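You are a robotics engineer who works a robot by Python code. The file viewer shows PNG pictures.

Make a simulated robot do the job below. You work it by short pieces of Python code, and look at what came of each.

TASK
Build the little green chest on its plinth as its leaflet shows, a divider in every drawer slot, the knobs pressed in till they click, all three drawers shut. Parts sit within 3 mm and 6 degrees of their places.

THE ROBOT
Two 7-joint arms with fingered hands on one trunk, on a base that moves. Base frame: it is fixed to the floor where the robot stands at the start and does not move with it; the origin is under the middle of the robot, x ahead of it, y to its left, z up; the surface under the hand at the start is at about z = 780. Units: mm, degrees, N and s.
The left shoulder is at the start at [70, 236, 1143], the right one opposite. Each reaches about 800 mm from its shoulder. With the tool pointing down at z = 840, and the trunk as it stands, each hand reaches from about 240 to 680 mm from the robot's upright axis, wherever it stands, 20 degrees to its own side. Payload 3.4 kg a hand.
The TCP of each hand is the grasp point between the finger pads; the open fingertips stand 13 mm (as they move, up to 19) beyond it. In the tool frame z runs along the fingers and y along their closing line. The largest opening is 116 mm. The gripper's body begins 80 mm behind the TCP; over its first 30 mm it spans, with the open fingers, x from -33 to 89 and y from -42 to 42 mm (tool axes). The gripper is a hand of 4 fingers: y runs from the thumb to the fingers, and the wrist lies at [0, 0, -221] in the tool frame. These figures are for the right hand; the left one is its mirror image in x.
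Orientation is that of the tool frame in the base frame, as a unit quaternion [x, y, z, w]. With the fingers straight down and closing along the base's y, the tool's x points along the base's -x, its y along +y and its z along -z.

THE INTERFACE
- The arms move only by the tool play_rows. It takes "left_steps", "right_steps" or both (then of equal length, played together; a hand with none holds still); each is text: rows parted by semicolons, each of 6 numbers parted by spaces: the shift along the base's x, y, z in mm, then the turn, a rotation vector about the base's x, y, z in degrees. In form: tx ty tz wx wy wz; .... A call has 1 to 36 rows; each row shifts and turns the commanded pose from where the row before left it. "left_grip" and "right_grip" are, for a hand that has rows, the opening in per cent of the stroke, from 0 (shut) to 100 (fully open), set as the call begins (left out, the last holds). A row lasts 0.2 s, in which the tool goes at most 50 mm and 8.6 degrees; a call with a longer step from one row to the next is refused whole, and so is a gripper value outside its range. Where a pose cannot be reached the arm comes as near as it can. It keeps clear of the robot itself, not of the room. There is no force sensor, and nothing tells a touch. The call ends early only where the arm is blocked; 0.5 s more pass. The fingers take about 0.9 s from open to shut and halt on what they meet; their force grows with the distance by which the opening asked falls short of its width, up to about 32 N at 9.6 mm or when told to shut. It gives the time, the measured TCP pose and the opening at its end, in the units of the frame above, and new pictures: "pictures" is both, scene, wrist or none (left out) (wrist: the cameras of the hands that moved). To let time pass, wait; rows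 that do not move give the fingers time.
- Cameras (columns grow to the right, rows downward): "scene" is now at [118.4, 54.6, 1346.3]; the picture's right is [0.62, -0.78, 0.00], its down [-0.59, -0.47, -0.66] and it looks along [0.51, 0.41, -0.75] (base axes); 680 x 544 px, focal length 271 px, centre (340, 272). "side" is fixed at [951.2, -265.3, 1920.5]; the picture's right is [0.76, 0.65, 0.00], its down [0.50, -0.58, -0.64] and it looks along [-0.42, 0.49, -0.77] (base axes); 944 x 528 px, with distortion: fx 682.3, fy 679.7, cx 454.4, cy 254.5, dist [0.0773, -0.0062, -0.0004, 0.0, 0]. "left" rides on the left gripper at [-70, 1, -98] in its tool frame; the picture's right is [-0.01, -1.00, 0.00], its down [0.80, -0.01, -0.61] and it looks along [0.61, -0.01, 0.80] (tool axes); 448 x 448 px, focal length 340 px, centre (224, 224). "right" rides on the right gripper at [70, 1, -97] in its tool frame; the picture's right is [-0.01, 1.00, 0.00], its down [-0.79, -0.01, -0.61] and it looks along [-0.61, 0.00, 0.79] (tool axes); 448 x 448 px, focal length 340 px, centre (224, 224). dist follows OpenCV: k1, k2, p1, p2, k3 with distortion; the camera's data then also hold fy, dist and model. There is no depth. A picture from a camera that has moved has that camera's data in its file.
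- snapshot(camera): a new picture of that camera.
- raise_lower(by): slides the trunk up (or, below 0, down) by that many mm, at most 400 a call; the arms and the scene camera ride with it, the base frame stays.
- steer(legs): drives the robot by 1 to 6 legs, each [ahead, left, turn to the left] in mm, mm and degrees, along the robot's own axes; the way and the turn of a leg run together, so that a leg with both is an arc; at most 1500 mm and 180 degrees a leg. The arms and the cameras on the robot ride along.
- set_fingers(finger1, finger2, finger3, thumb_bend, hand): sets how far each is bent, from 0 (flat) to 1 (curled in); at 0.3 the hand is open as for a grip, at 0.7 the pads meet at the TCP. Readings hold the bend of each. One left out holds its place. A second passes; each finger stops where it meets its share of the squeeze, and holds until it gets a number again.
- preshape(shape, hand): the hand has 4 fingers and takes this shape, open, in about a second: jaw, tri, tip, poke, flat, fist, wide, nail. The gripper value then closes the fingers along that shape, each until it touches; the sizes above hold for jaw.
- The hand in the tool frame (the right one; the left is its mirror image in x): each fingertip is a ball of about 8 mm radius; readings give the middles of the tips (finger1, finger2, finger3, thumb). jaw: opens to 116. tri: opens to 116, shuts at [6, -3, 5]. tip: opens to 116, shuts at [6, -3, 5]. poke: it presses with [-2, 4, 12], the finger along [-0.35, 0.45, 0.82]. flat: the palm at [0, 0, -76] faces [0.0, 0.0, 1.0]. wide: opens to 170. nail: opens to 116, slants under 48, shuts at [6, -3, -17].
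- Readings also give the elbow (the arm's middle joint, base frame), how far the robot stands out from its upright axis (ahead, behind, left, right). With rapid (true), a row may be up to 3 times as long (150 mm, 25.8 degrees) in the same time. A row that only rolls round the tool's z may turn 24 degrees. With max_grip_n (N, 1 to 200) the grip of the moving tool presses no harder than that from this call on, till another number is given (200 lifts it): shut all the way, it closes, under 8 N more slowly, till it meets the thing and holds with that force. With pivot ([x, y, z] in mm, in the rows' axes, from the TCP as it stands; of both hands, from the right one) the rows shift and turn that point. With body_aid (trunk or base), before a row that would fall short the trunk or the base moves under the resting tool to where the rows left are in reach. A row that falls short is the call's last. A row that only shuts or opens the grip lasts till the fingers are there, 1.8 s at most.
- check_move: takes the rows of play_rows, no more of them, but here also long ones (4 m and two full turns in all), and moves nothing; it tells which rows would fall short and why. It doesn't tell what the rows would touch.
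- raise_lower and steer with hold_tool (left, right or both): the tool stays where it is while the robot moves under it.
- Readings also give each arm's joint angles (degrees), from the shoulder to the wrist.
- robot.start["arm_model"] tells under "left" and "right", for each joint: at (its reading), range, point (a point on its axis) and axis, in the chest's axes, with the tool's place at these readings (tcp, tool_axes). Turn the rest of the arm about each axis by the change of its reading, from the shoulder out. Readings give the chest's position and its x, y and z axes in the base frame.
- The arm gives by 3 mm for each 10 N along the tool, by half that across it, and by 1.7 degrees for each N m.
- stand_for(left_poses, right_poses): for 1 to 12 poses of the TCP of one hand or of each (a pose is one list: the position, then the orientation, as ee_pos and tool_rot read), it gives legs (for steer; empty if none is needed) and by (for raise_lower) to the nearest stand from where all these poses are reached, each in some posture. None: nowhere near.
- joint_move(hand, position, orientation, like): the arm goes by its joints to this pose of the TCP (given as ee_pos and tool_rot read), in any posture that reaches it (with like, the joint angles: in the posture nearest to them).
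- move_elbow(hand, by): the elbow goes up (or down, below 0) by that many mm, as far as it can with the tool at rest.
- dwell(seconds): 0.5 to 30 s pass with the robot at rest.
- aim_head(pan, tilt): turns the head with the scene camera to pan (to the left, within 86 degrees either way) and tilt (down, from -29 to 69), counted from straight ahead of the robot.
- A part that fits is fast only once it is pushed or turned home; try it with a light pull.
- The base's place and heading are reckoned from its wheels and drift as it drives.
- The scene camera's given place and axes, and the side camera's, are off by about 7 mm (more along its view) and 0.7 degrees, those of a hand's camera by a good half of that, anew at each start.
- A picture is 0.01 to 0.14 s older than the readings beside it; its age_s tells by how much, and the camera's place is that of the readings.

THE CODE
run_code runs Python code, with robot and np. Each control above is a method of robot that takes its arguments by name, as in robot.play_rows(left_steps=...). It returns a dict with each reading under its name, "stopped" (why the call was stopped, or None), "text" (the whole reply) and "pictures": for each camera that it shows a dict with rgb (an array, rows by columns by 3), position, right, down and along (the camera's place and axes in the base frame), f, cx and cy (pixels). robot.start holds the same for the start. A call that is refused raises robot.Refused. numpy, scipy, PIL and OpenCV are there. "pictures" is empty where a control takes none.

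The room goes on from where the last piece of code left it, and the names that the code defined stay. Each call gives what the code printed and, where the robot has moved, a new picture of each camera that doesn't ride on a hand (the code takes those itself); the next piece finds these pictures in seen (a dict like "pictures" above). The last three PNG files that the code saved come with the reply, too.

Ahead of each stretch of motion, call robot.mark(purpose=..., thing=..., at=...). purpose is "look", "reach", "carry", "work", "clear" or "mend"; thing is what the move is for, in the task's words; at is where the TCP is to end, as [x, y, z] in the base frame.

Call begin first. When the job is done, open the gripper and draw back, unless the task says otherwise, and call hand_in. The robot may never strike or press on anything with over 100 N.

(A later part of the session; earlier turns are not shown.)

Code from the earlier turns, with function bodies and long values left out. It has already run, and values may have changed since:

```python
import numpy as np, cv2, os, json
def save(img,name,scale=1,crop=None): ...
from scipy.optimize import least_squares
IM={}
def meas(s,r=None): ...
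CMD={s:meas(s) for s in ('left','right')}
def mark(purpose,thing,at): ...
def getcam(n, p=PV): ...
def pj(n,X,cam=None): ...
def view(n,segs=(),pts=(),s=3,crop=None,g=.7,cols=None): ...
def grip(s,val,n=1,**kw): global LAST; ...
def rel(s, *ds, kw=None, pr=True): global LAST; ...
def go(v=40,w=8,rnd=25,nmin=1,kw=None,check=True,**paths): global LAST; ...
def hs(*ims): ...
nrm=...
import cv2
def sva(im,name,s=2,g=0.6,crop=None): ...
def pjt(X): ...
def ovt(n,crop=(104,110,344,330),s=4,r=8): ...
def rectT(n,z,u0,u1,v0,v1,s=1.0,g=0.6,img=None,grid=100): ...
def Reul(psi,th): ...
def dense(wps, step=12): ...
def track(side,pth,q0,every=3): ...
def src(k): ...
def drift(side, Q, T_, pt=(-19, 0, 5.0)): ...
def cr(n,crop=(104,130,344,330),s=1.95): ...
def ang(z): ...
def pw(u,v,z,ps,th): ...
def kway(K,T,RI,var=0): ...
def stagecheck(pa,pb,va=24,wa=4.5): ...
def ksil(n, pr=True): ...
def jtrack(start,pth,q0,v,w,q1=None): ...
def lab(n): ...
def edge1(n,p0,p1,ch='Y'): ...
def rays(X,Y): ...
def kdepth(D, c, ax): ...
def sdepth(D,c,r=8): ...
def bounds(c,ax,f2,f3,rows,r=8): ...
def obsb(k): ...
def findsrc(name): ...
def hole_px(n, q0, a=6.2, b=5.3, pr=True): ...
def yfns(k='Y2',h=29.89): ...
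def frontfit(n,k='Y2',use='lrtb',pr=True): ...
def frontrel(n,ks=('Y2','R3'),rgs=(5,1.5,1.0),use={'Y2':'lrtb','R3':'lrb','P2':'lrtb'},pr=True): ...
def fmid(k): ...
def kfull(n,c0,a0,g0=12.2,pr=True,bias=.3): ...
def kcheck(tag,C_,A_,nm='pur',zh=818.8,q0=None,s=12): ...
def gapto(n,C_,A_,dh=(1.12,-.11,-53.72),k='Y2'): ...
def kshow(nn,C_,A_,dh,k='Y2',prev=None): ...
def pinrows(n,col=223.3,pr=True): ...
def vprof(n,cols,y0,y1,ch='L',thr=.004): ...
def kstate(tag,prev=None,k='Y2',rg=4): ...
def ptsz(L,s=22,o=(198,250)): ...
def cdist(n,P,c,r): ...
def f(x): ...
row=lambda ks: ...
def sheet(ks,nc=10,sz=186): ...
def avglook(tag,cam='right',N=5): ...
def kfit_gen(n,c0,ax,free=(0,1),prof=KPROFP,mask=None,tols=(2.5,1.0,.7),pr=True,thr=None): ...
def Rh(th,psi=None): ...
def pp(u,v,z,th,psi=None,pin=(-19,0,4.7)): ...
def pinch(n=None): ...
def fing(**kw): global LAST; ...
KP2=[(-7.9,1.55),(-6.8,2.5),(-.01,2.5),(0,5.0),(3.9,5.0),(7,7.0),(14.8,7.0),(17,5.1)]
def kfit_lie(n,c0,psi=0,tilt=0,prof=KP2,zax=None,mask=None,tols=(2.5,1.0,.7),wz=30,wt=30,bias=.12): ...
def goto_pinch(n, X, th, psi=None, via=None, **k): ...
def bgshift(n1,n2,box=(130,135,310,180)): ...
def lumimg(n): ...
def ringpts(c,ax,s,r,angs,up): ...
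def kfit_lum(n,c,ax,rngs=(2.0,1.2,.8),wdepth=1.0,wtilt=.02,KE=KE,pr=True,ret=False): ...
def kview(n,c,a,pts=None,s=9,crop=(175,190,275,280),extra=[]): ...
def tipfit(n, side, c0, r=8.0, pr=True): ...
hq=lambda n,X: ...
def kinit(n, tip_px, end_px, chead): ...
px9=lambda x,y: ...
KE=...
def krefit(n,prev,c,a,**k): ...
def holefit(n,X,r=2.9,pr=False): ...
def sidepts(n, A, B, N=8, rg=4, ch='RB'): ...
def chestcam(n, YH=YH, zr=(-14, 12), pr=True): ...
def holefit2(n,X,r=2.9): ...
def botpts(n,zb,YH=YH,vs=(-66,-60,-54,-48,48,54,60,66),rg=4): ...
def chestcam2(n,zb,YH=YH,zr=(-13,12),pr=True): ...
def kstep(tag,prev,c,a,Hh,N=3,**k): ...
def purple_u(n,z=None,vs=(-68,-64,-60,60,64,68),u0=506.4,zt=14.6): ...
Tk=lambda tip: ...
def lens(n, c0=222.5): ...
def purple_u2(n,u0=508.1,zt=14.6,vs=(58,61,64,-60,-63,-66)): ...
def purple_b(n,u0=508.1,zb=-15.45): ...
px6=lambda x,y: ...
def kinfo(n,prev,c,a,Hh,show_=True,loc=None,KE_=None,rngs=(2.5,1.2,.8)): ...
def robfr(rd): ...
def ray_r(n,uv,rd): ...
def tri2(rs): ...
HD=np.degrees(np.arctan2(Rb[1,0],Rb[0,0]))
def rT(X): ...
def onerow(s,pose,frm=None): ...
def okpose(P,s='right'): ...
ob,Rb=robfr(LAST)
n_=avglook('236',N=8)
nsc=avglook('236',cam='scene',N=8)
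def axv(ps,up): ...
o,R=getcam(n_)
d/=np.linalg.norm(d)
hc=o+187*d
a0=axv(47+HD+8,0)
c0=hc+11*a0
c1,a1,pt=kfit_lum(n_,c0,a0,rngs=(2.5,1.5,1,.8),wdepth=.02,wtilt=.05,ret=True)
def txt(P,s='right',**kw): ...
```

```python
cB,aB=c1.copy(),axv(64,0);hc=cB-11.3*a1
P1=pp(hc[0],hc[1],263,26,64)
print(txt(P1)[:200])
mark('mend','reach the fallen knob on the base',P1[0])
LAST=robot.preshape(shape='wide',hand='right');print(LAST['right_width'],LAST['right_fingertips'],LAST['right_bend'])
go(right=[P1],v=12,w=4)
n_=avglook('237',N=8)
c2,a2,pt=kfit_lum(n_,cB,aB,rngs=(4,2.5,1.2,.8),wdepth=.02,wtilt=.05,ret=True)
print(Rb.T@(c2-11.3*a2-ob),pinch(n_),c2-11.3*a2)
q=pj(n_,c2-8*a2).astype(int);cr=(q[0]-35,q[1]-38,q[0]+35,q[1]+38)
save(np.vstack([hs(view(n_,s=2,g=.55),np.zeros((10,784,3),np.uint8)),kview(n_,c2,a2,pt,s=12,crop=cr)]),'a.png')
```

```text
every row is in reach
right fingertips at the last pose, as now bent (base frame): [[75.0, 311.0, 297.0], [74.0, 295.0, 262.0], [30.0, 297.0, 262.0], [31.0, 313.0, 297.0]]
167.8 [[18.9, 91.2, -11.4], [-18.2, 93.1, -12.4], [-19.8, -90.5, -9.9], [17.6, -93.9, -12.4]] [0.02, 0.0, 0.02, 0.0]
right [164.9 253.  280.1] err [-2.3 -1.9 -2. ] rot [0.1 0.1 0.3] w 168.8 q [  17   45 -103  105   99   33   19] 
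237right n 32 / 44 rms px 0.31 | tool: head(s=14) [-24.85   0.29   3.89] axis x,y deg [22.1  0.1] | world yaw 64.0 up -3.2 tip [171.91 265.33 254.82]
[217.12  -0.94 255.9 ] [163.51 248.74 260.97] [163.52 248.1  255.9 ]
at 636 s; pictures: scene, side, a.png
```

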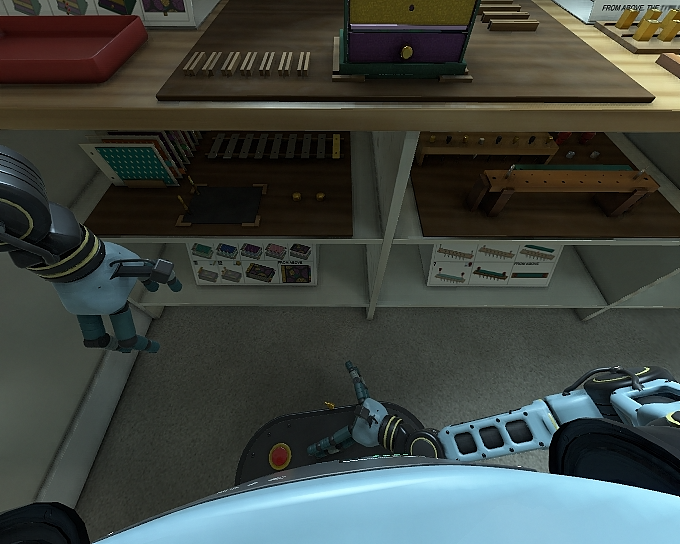

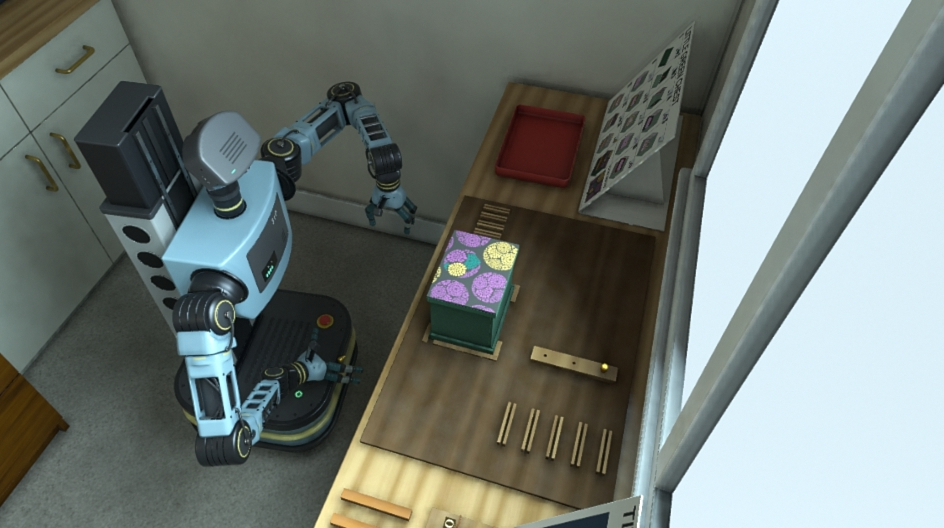

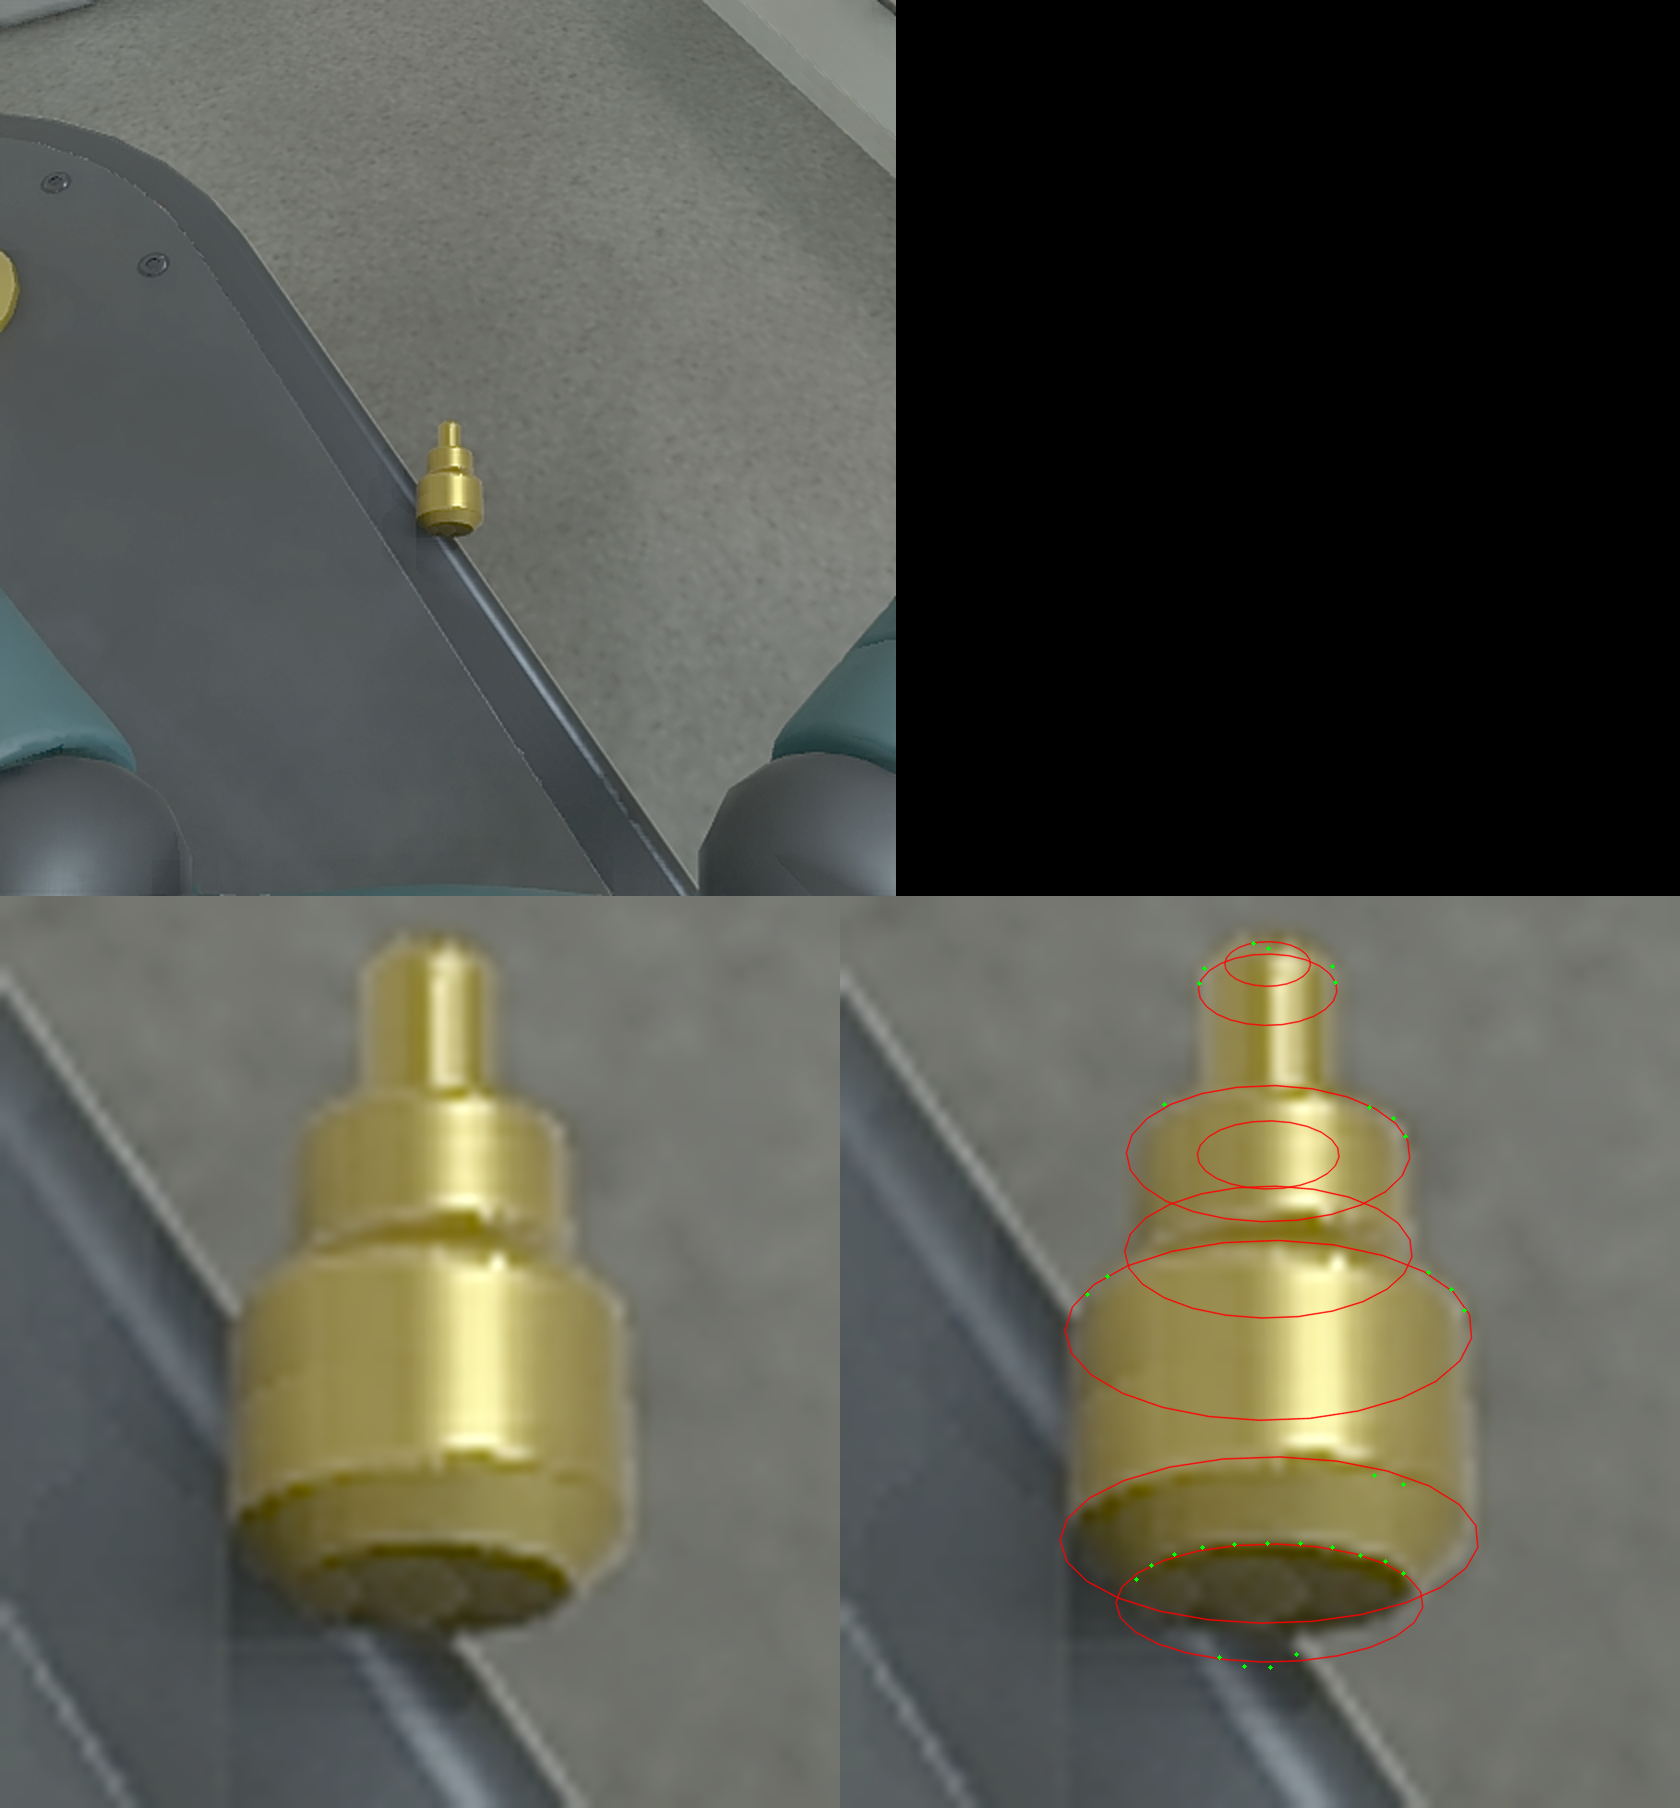

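```python
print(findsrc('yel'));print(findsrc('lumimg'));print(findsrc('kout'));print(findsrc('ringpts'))
def silpts(n,q,half=40,frac=.5):
    im=IM[n]['rgb'].astype(np.float32);Y=(im[...,0]+im[...,1])/2-im[...,2];x0,y0=(np.array(q)-half).astype(int)
    Z_=cv2.resize(Y[y0:y0+2*half,x0:x0+2*half],None,fx=6,fy=6,interpolation=cv2.INTER_CUBIC);bg=np.median(Z_);fg=np.median(Z_[Z_>bg+(Z_.max()-bg)*.4]);thr=bg+(fg-bg)*frac
    cs=cv2.findContours((Z_>thr).astype(np.uint8),cv2.RETR_EXTERNAL,cv2.CHAIN_APPROX_NONE)[0];return (max(cs,key=len)[::6,0]+.5)/6-.5+[x0,y0]
S1=silpts('236right',(234,238),frac=.4);S2=silpts('237right',(225,240),frac=.4)
def dr(n,P,cr,s=12):
    im=view(n,s=s,crop=cr,g=.55)
    for q in P: cv2.circle(im,tuple(np.round((q-cr[:2]+.5)*s-.5).astype(int).tolist()),2,(255,0,0),-1)
    return im
save(hs(dr('236right',S1,(200,200,270,276)),dr('237right',S2,(190,200,260,276))),'a.png')
```

```text
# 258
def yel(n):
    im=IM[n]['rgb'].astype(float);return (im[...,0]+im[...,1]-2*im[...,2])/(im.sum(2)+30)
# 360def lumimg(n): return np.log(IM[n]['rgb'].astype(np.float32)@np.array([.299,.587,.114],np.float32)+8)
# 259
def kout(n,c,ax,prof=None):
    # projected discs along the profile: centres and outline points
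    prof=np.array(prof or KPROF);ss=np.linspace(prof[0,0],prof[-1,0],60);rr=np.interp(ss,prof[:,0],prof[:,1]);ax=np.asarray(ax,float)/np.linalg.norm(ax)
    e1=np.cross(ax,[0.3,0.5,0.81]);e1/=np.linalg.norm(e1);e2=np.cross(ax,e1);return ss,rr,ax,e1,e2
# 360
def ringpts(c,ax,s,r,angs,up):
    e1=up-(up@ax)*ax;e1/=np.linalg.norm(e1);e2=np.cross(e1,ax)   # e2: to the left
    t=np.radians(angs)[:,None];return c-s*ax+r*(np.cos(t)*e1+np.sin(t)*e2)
at 636 s; pictures: a.png
```

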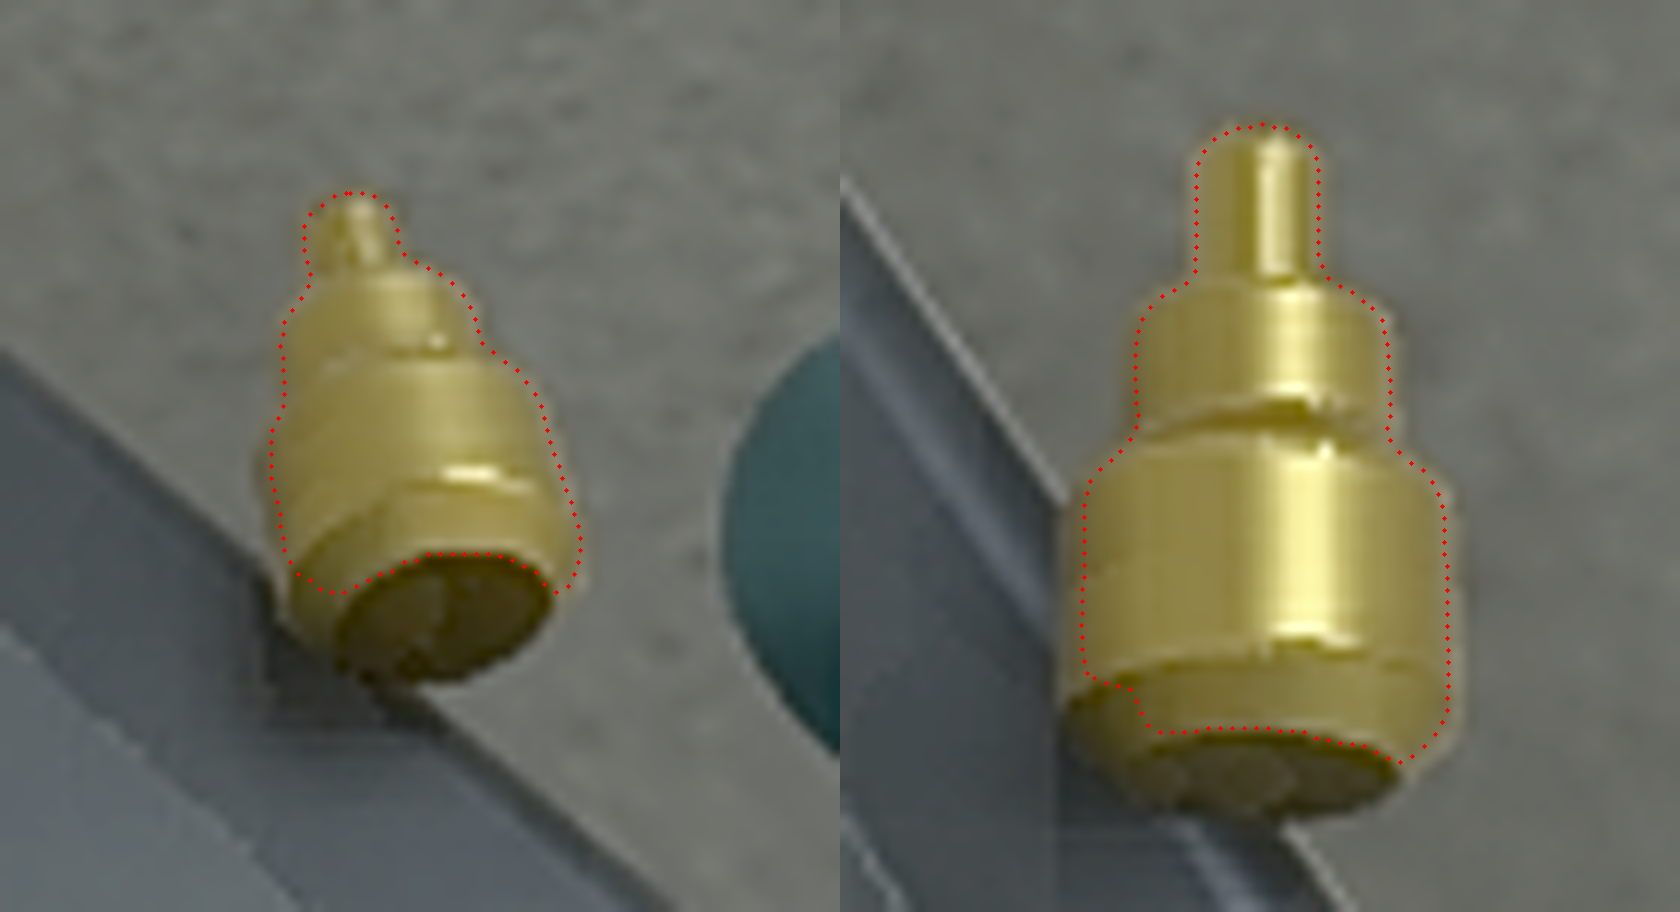

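```python
def manfit(n,obs,c,ps,up=None):
    upv=np.array([0,0,1.])
    def f(x):
        a_=axv(x[3],x[4] if up is None else up);r_=[]
        for (s,r,an),q in obs:
            d=pj(n,ringpts(x[:3],a_,s,r,np.array([float(an)]),upv))[0]-np.array([np.nan if v is None else v for v in q]);r_+=[v for v in d if v==v]
        return np.array(r_+[x[4]*1e-3])
    s_=least_squares(f,np.r_[c,ps,0]);x=s_.x;a_=axv(x[3],x[4] if up is None else up);print(n,'head',(x[:3]-11.3*a_).round(2),'yaw',x[3].round(1),'up',x[4].round(1) if up is None else up,'res',s_.fun.round(1));return x[:3],a_
obs=[((-7.9,1.55,0),(224.5,209.8)),((17,5.1,0),(224.9,261.0)),((17,5.1,180),(224.9,267.9)),((11,7,90),(208.6,None)),((11,7,-90),(241.4,None)),((14.8,7,0),(None,254.1)),((0,5,0),(None,222.8))]
for up in (0,2.5,None): c3,a3=manfit('237right',obs,cB,64,up)
for up in (0,2.5):
    c3,a3=manfit('237right',obs,cB,64,up)
    c4,a4,pt=kfit_lum('237right',c3,a3,rngs=(1.0,.8),wdepth=.02,wtilt=5,ret=True);print('   ',(c4-11.3*a4).round(2))
    c5,a5=kfit_lum('236right',c4,a4,rngs=(2.5,1.0,.8),wdepth=.02,wtilt=5);print('   ',(c5-11.3*a5).round(2))
c3,a3=manfit('237right',obs,cB,64,0);c4,a4,pt=kfit_lum('237right',c3,a3,rngs=(1.0,.8),wdepth=.02,wtilt=.02,ret=True);print('free',(c4-11.3*a4).round(2))
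save(kview('237right',c4,a4,pt,s=12,crop=cr),'a.png')
for th in (26,):
    lo,hi=235,262
    while hi-lo>.5:
        m=(lo+hi)/2
        if txt(pp(hc[0],hc[1],m,th,64)).startswith('every'): hi=m
        else: lo=m
    print(th,'min z',hi,txt(pp(hc[0],hc[1],hi-6,th,64))[:130])
```

```text
237right head [164.69 250.01 250.9 ] yaw 64.2 up 0 res [ 0.1  0.4 -0.  -0.5  0.2  0.8 -0.2  0.  -0.4 -0.1  0. ]
237right head [165.   250.68 249.28] yaw 64.2 up 2.5 res [ 0.1 -0.1 -0.  -0.1  0.2  0.  -0.  -0.2  0.1  0.   0. ]
237right head [164.99 250.65 249.35] yaw 64.2 up 2.4 res [ 0.1 -0.  -0.  -0.1  0.2  0.1 -0.1 -0.2  0.1  0.   0. ]
237right head [164.69 250.01 250.9 ] yaw 64.2 up 0 res [ 0.1  0.4 -0.  -0.5  0.2  0.8 -0.2  0.  -0.4 -0.1  0. ]
237right n 30 / 44 rms px 0.28 | tool: head(s=14) [-27.57   0.29   7.23] axis x,y deg [25.1  0.1] | world yaw 64.0 up 0.1 tip [172.73 266.99 252.19]
    [164.3  249.73 252.15]
236right n 36 / 44 rms px 0.35 | tool: head(s=14) [-53.22   6.21  42.64] axis x,y deg [10.  -9.9] | world yaw 64.1 up 0.3 tip [173.14 267.57 250.13]
    [164.75 250.3  250.02]
237right head [165.   250.68 249.28] yaw 64.2 up 2.5 res [ 0.1 -0.1 -0.  -0.1  0.2  0.  -0.  -0.2  0.1  0.   0. ]
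237right n 31 / 44 rms px 0.24 | tool: head(s=14) [-29.08   0.3    9.02] axis x,y deg [27.2  0.1] | world yaw 64.0 up 2.4 tip [173.14 267.83 250.94]
    [164.72 250.59 250.12]
236right n 33 / 44 rms px 0.29 | tool: head(s=14) [-54.26   6.2   43.9 ] axis x,y deg [ 12.1 -10.1] | world yaw 64.3 up 2.4 tip [173.67 268.46 249.69]
    [165.35 251.18 248.88]
237right head [164.69 250.01 250.9 ] yaw 64.2 up 0 res [ 0.1  0.4 -0.  -0.5  0.2  0.8 -0.2  0.  -0.4 -0.1  0. ]
237right n 31 / 44 rms px 0.29 | tool: head(s=14) [-28.54   0.28   8.37] axis x,y deg [26.4  0.2] | world yaw 63.9 up 1.5 tip [173.   267.51 251.37]
free [164.56 250.28 250.85]
26 min z 247.234375 right hand would fall short: row 1 (row 1: the arm would meet the robot's body; short by 9.0 mm and 0.0 degrees; no clear posture
at 636 s; pictures: scene, side, a.png
```

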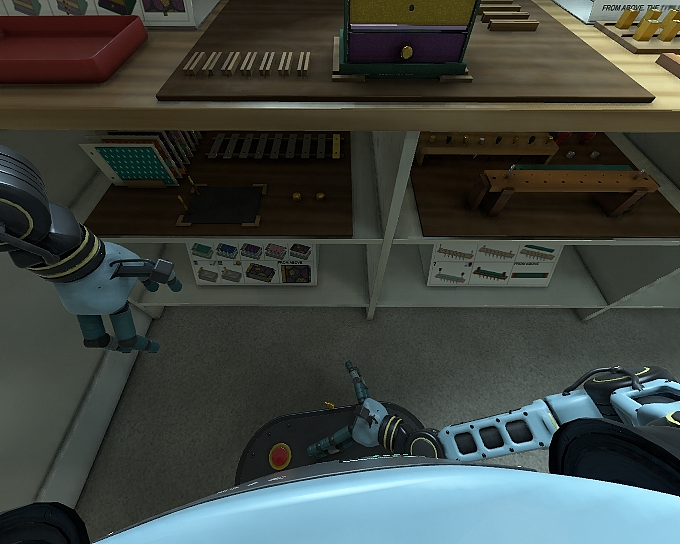

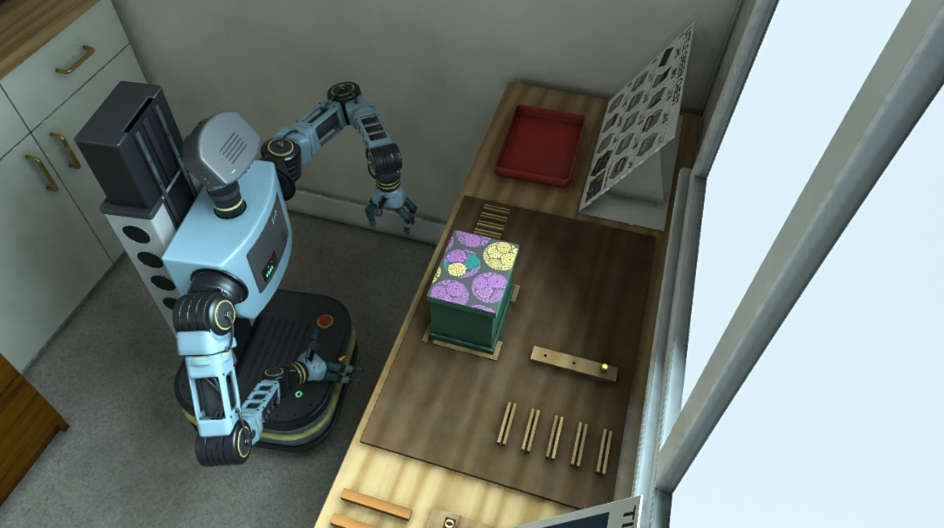

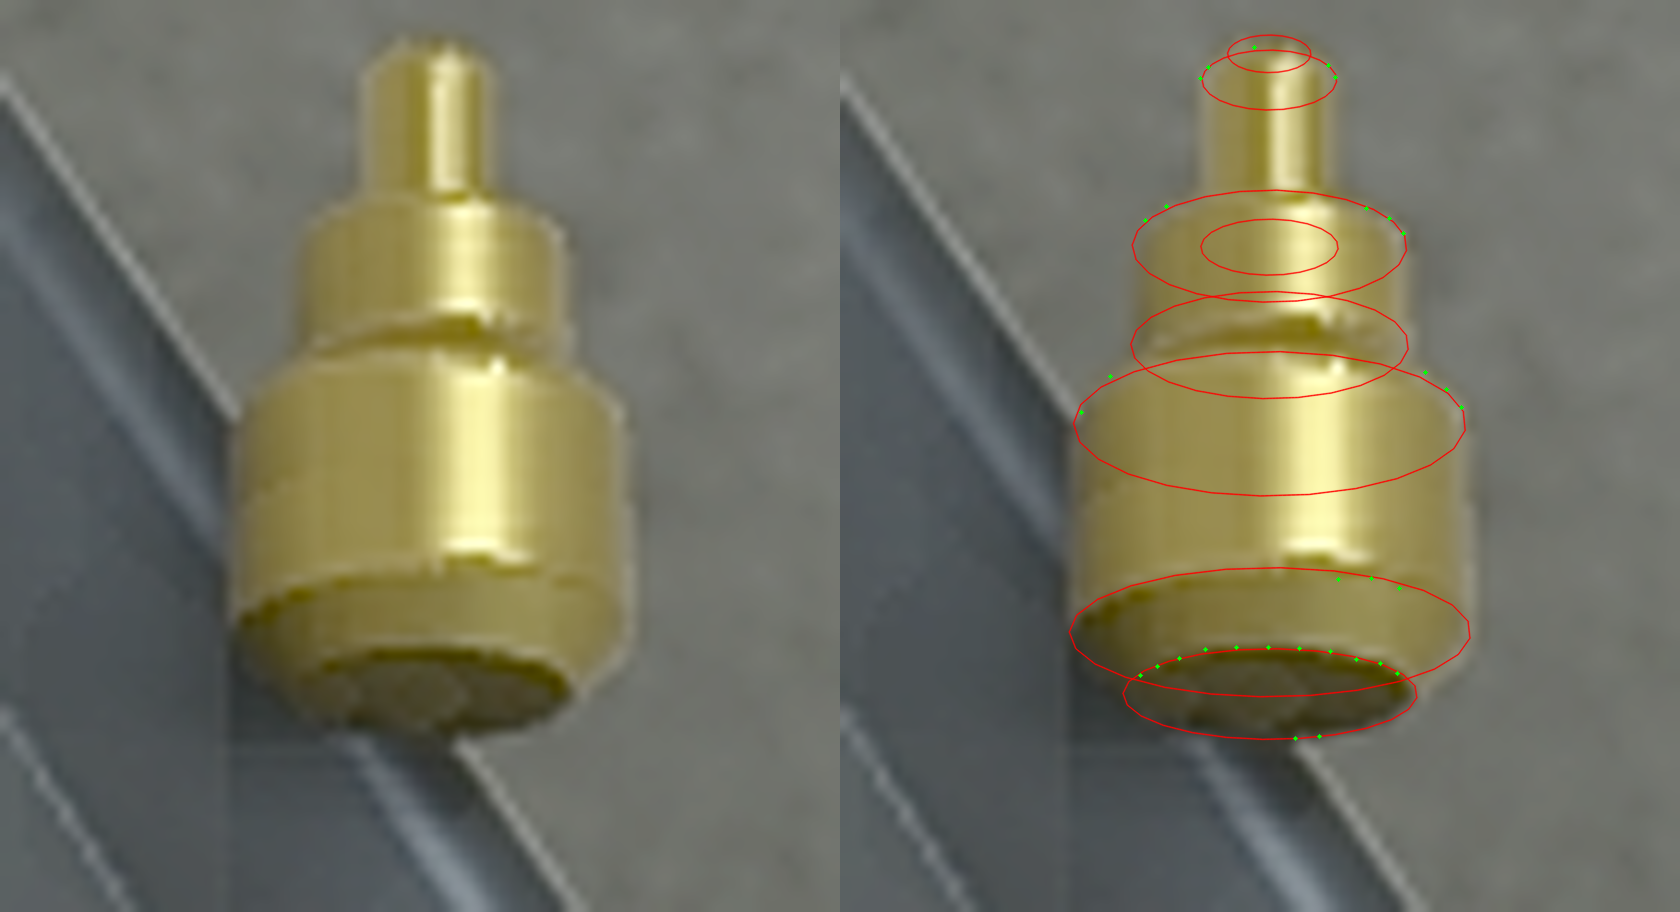

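```python
HB=np.array([164.8,250.4,250.0])
goto_pinch('237right',HB+[0,0,1.4],26,64,v=3,w=2)
n_=avglook('238',N=8)
c6,a6,pt=kfit_lum(n_,HB+11.3*axv(64,2),axv(64,2),rngs=(3,1.5,1.0,.8),wdepth=.05,wtilt=1,ret=True)
print('head',(c6-11.3*a6).round(2),'pinch',pinch(n_).round(2),'diff',(c6-11.3*a6-pinch(n_)).round(2))
q=pj(n_,c6-8*a6).astype(int);cr=(q[0]-35,q[1]-38,q[0]+35,q[1]+38)
save(kview(n_,c6,a6,pt,s=12,crop=cr),'a.png')
```

```text
right [167.8 255.7 271.5] err [-0.7 -0.9 -1.1] rot [0.1 0.1 0.3] w 168.8 q [  17   43 -103  102   98   33   21] 
238right n 33 / 44 rms px 0.26 | tool: head(s=14) [-22.37   0.51   1.84] axis x,y deg [26.1  0.2] | world yaw 63.9 up 1.3 tip [174.05 267.74 251.58]
head [165.6  250.51 251.16] pinch [165.72 251.94 252.89] diff [-0.12 -1.43 -1.73]
at 638 s; pictures: scene, side, a.png
```

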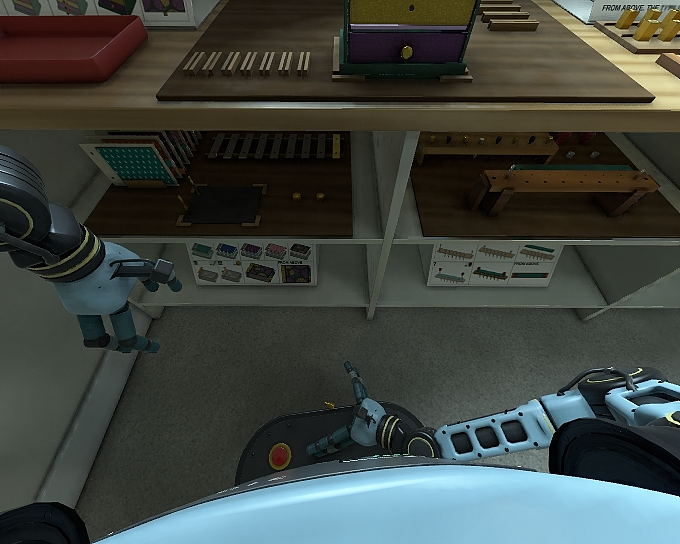

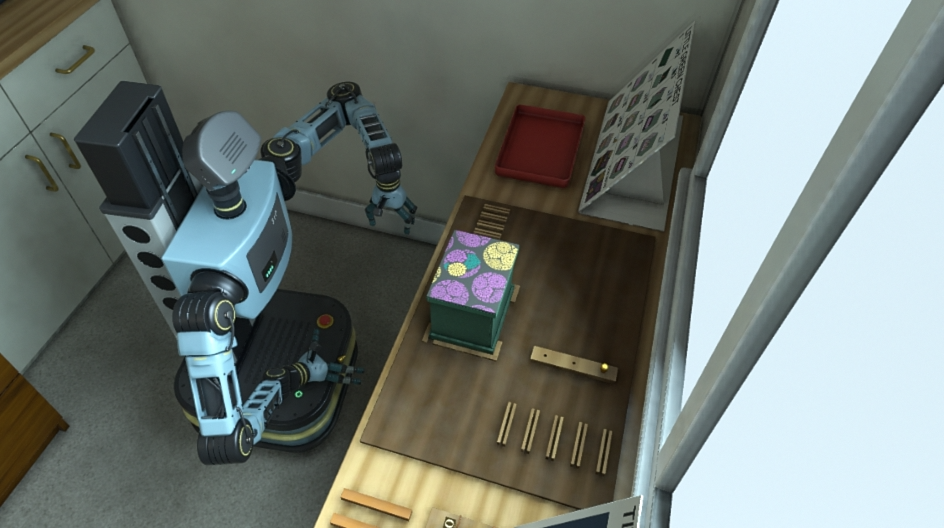

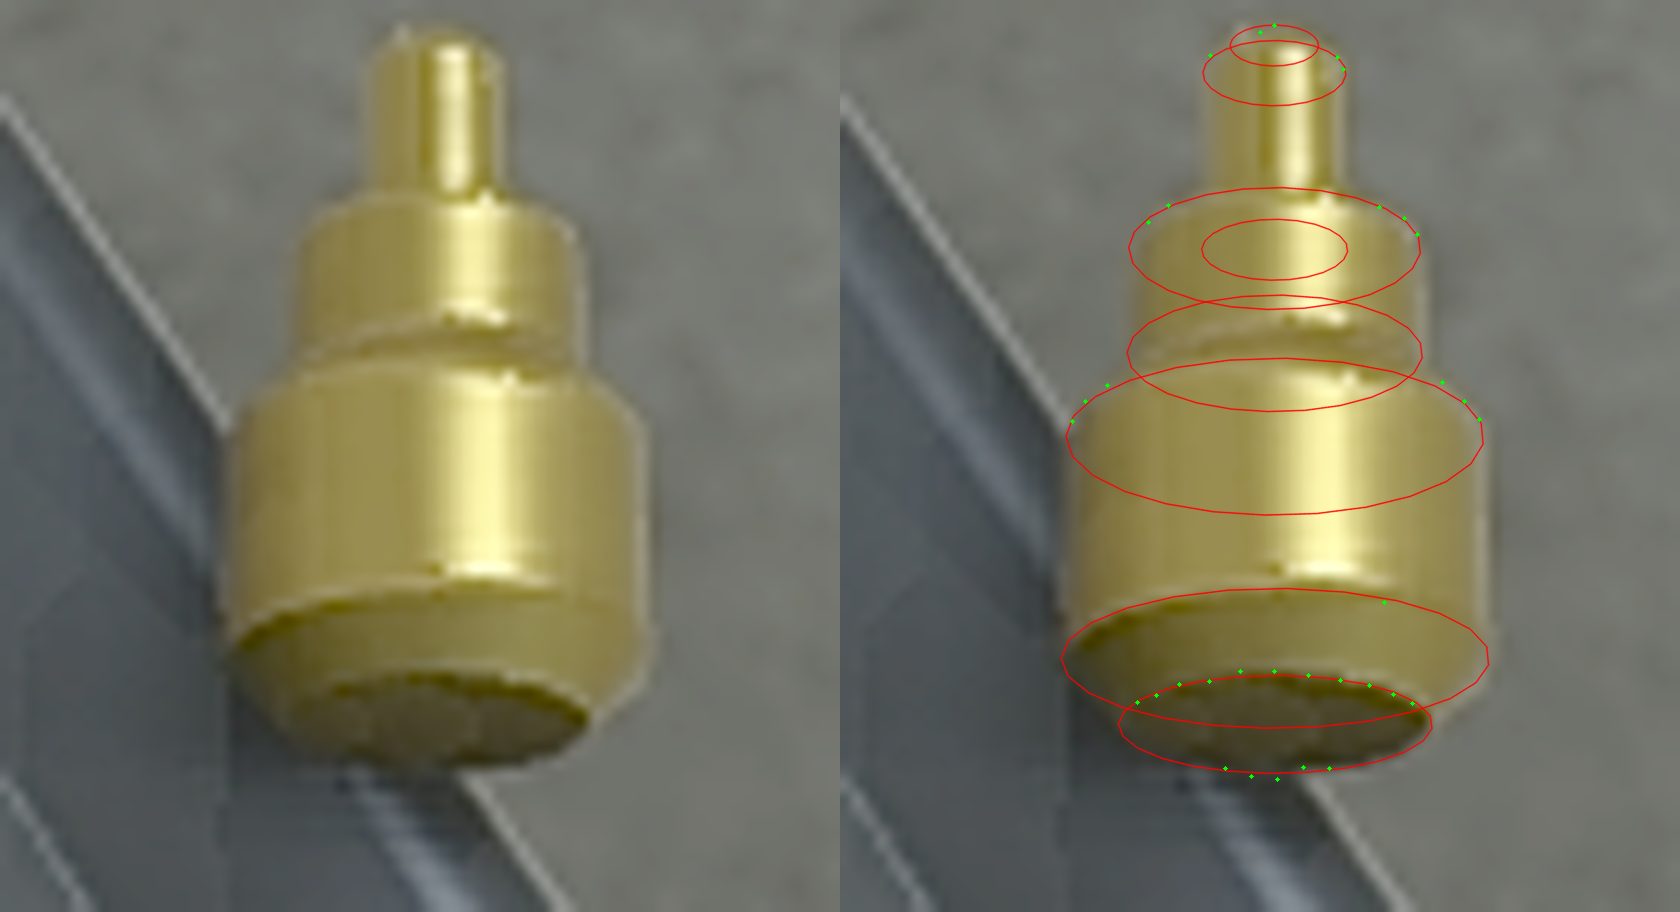

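```python
r=rel('right',(-.1,-.2,-.7),(-.1,-.2,-.6))
r=grip('right',0,n=1,max_grip_n=5);print(r['text'].split('\n')[-1],r['right_bend'])
n_=avglook('239',N=3)
print(pinch(n_))
save(hs(view(n_,s=2,g=.55),view(n_,s=9,crop=(175,190,275,280),g=.55)),'a.png')
```

```text
right [167.1 256.5 268.9] err [-1.2  0.3 -2.4] rot [0.1 0.1 0.3] w 168.8 q [  17   43 -103  102   97   33   21] 
right [168.  254.4 271.5] err [-0.4 -1.8  0.2] rot [0.1 0.2 0.2] w 23.7 q [  17   43 -103  102   97   33   21] 
[[19.2, 11.3, 5.5], [-18.8, 43.6, 4.2], [-19.2, -53.1, 4.5], [19.1, -6.5, 5.0]]
head pan, tilt: [-6.9, 56.1] [0.68, 0.46, 0.39, 0.7]
[165.63 251.36 251.96]
at 647 s; pictures: scene, side, a.png
```

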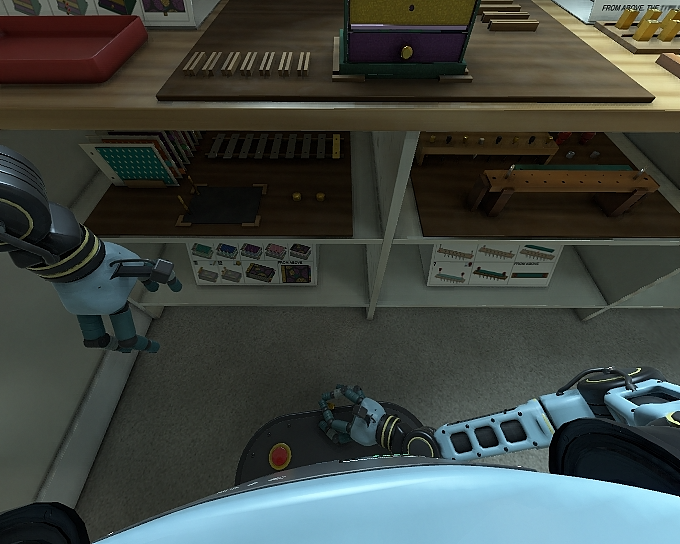

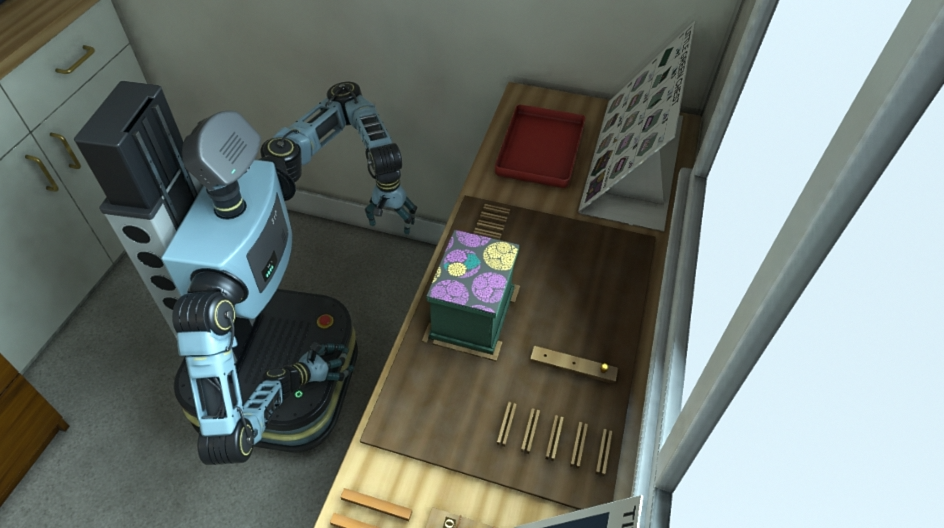

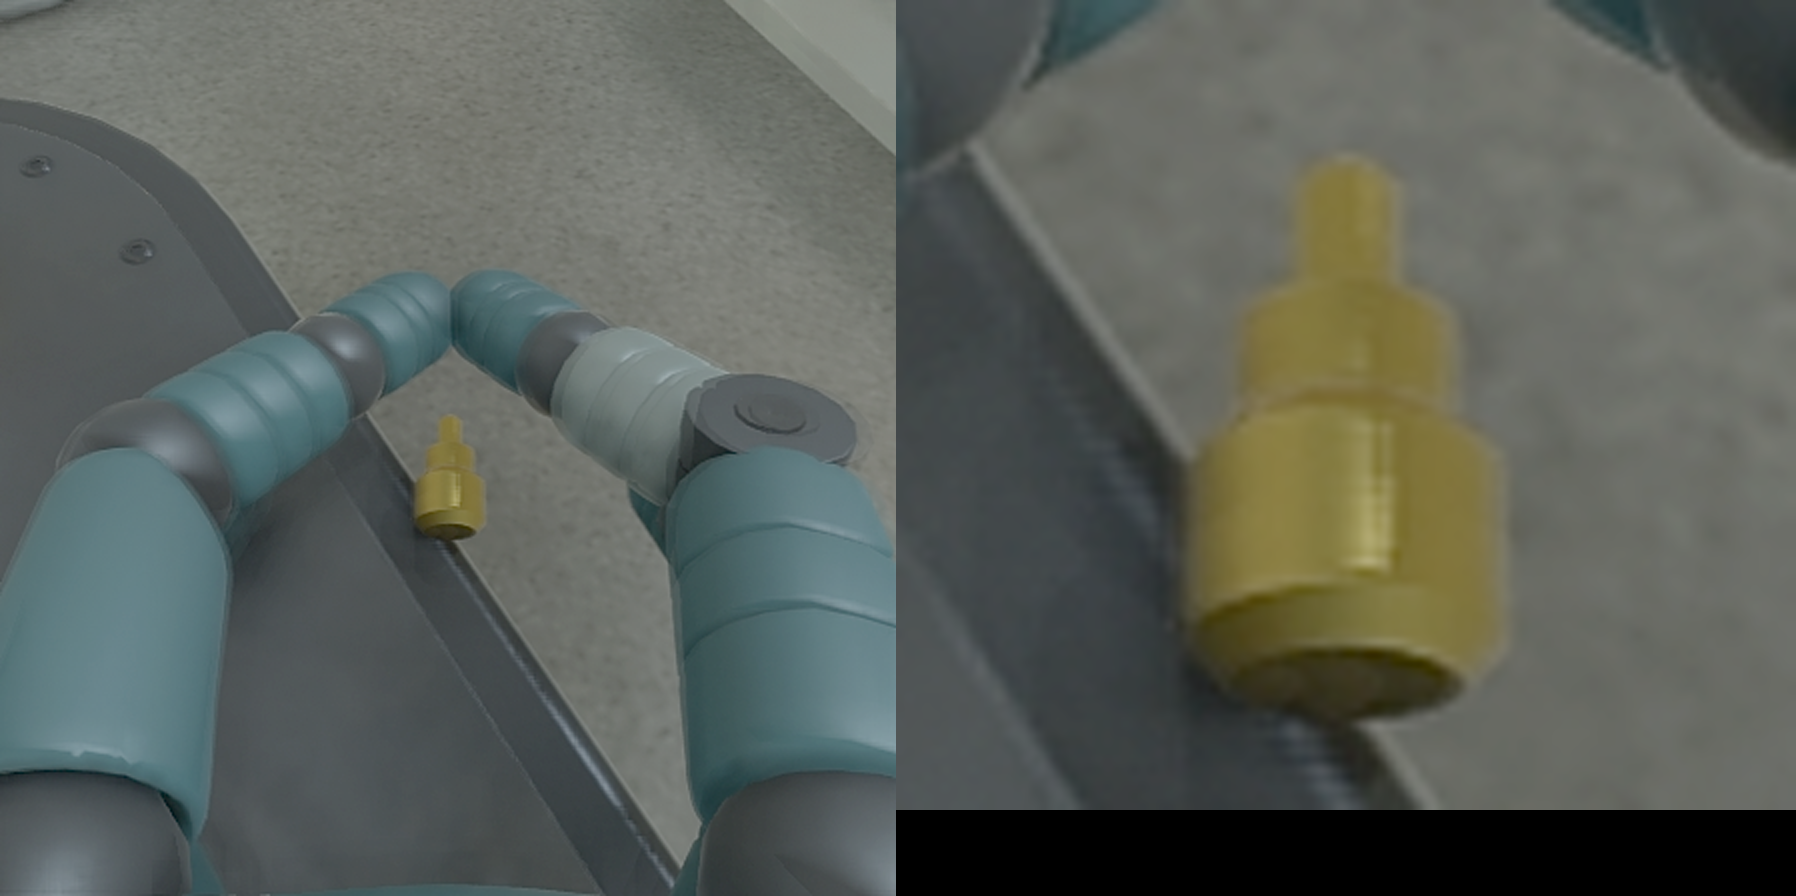

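```python
for dz in (0,1,1.5,3,5,8):
    print(dz,robot.check_move(right_steps='0 0 %.1f 0 0 0'%dz)['text'][:330].replace('\n',' | '))
print(CMD['right'][0],meas('right')[0])
for n_ in ('238right','239right'):
    c7,a7,pt=kfit_lum(n_,c6,a6,rngs=(3,1.5,1.0,.8),wdepth=.05,wtilt=1,ret=True);print('diff',(c7-11.3*a7-pinch(n_)).round(2))
```

```text
0 every row is in reach | right fingertips at the last pose, as now bent (base frame): [[60.0, 314.0, 285.0], [95.0, 295.0, 252.0], [15.0, 299.0, 251.0], [48.0, 314.0, 285.0]]
1 every row is in reach | right fingertips at the last pose, as now bent (base frame): [[60.0, 314.0, 286.0], [95.0, 295.0, 253.0], [15.0, 299.0, 252.0], [48.0, 314.0, 286.0]]
1.5 every row is in reach | right fingertips at the last pose, as now bent (base frame): [[60.0, 314.0, 287.0], [96.0, 295.0, 253.0], [15.0, 299.0, 253.0], [47.0, 315.0, 287.0]]
3 every row is in reach | right fingertips at the last pose, as now bent (base frame): [[60.0, 315.0, 288.0], [96.0, 295.0, 255.0], [16.0, 299.0, 254.0], [47.0, 315.0, 288.0]]
5 every row is in reach | right fingertips at the last pose, as now bent (base frame): [[60.0, 314.0, 290.0], [95.0, 296.0, 256.0], [19.0, 298.0, 257.0], [48.0, 314.0, 290.0]]
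8 every row is in reach | right fingertips at the last pose, as now bent (base frame): [[60.0, 315.0, 293.0], [96.0, 296.0, 259.0], [20.0, 298.0, 260.0], [48.0, 314.0, 293.0]]
[168.37 256.2  271.27] [167.96 254.42 271.5 ]
238right n 32 / 44 rms px 0.25 | tool: head(s=14) [-19.31   0.45  -1.74] axis x,y deg [23.   0.1] | world yaw 64.0 up -2.2 tip [173.14 266.07 254.58]
diff [-0.99 -3.11  2.42]
239right n 31 / 44 rms px 0.29 | tool: head(s=14) [-20.75   0.42  -0.31] axis x,y deg [25.6  0.6] | world yaw 63.6 up 0.6 tip [173.45 266.04 252.81]
diff [-0.72 -2.51  0.64]
at 651 s; pictures: scene, side
```

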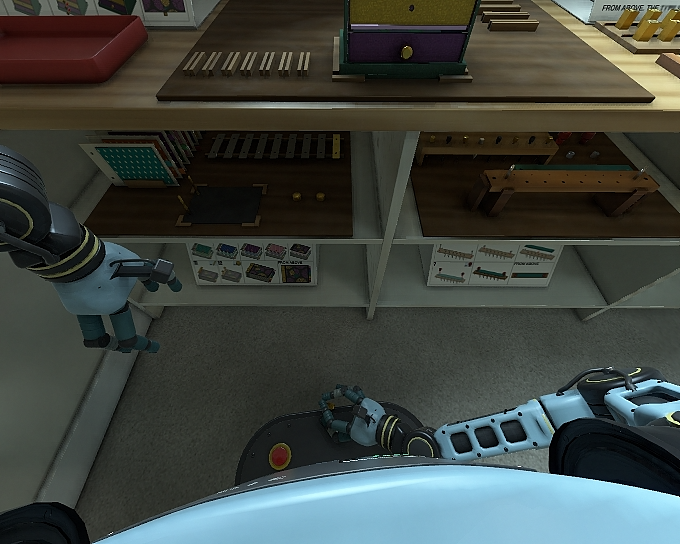

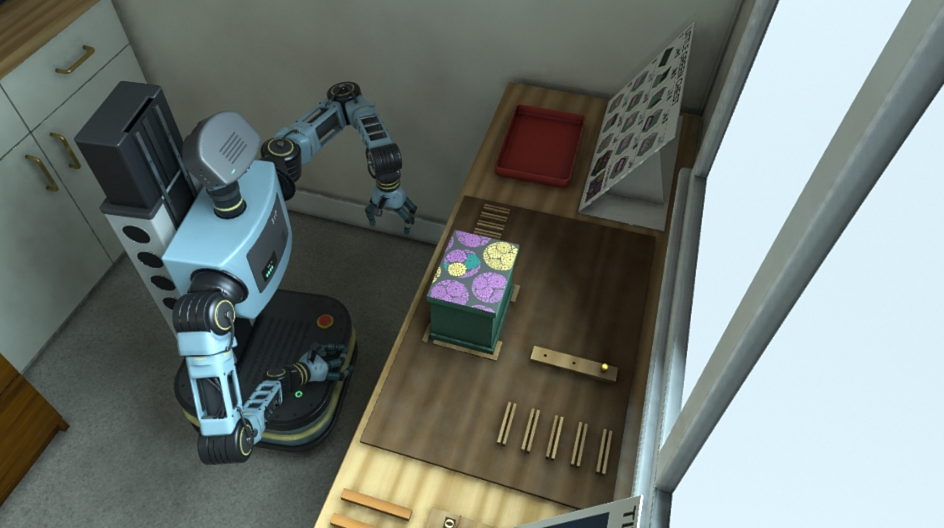

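```python
r=rel('right',(-.2,-.4,1.0),(-.2,-.4,1.0),(0,0,0),(0,0,0),(0,0,0));print(r['right_fingertips'],r['right_bend'])
n_=avglook('240',N=3)
print(pinch(n_))
save(hs(view(n_,s=2,g=.55),view(n_,s=9,crop=(175,190,275,280),g=.55)),'a.png')
```

```text
right [168.4 254.4 272.7] err [ 0.4 -1.  -0.6] rot [0.1 0.1 0.3] w 2.3 q [  17   43 -103  102   98   33   21] 
[[19.4, 8.3, 5.5], [-19.5, 33.4, 4.0], [-19.0, -4.1, 5.0], [19.1, -6.5, 5.0]] [0.7, 0.53, 0.72, 0.7]
[165.64 250.81 253.53]
at 657 s; pictures: scene, side, a.png
```

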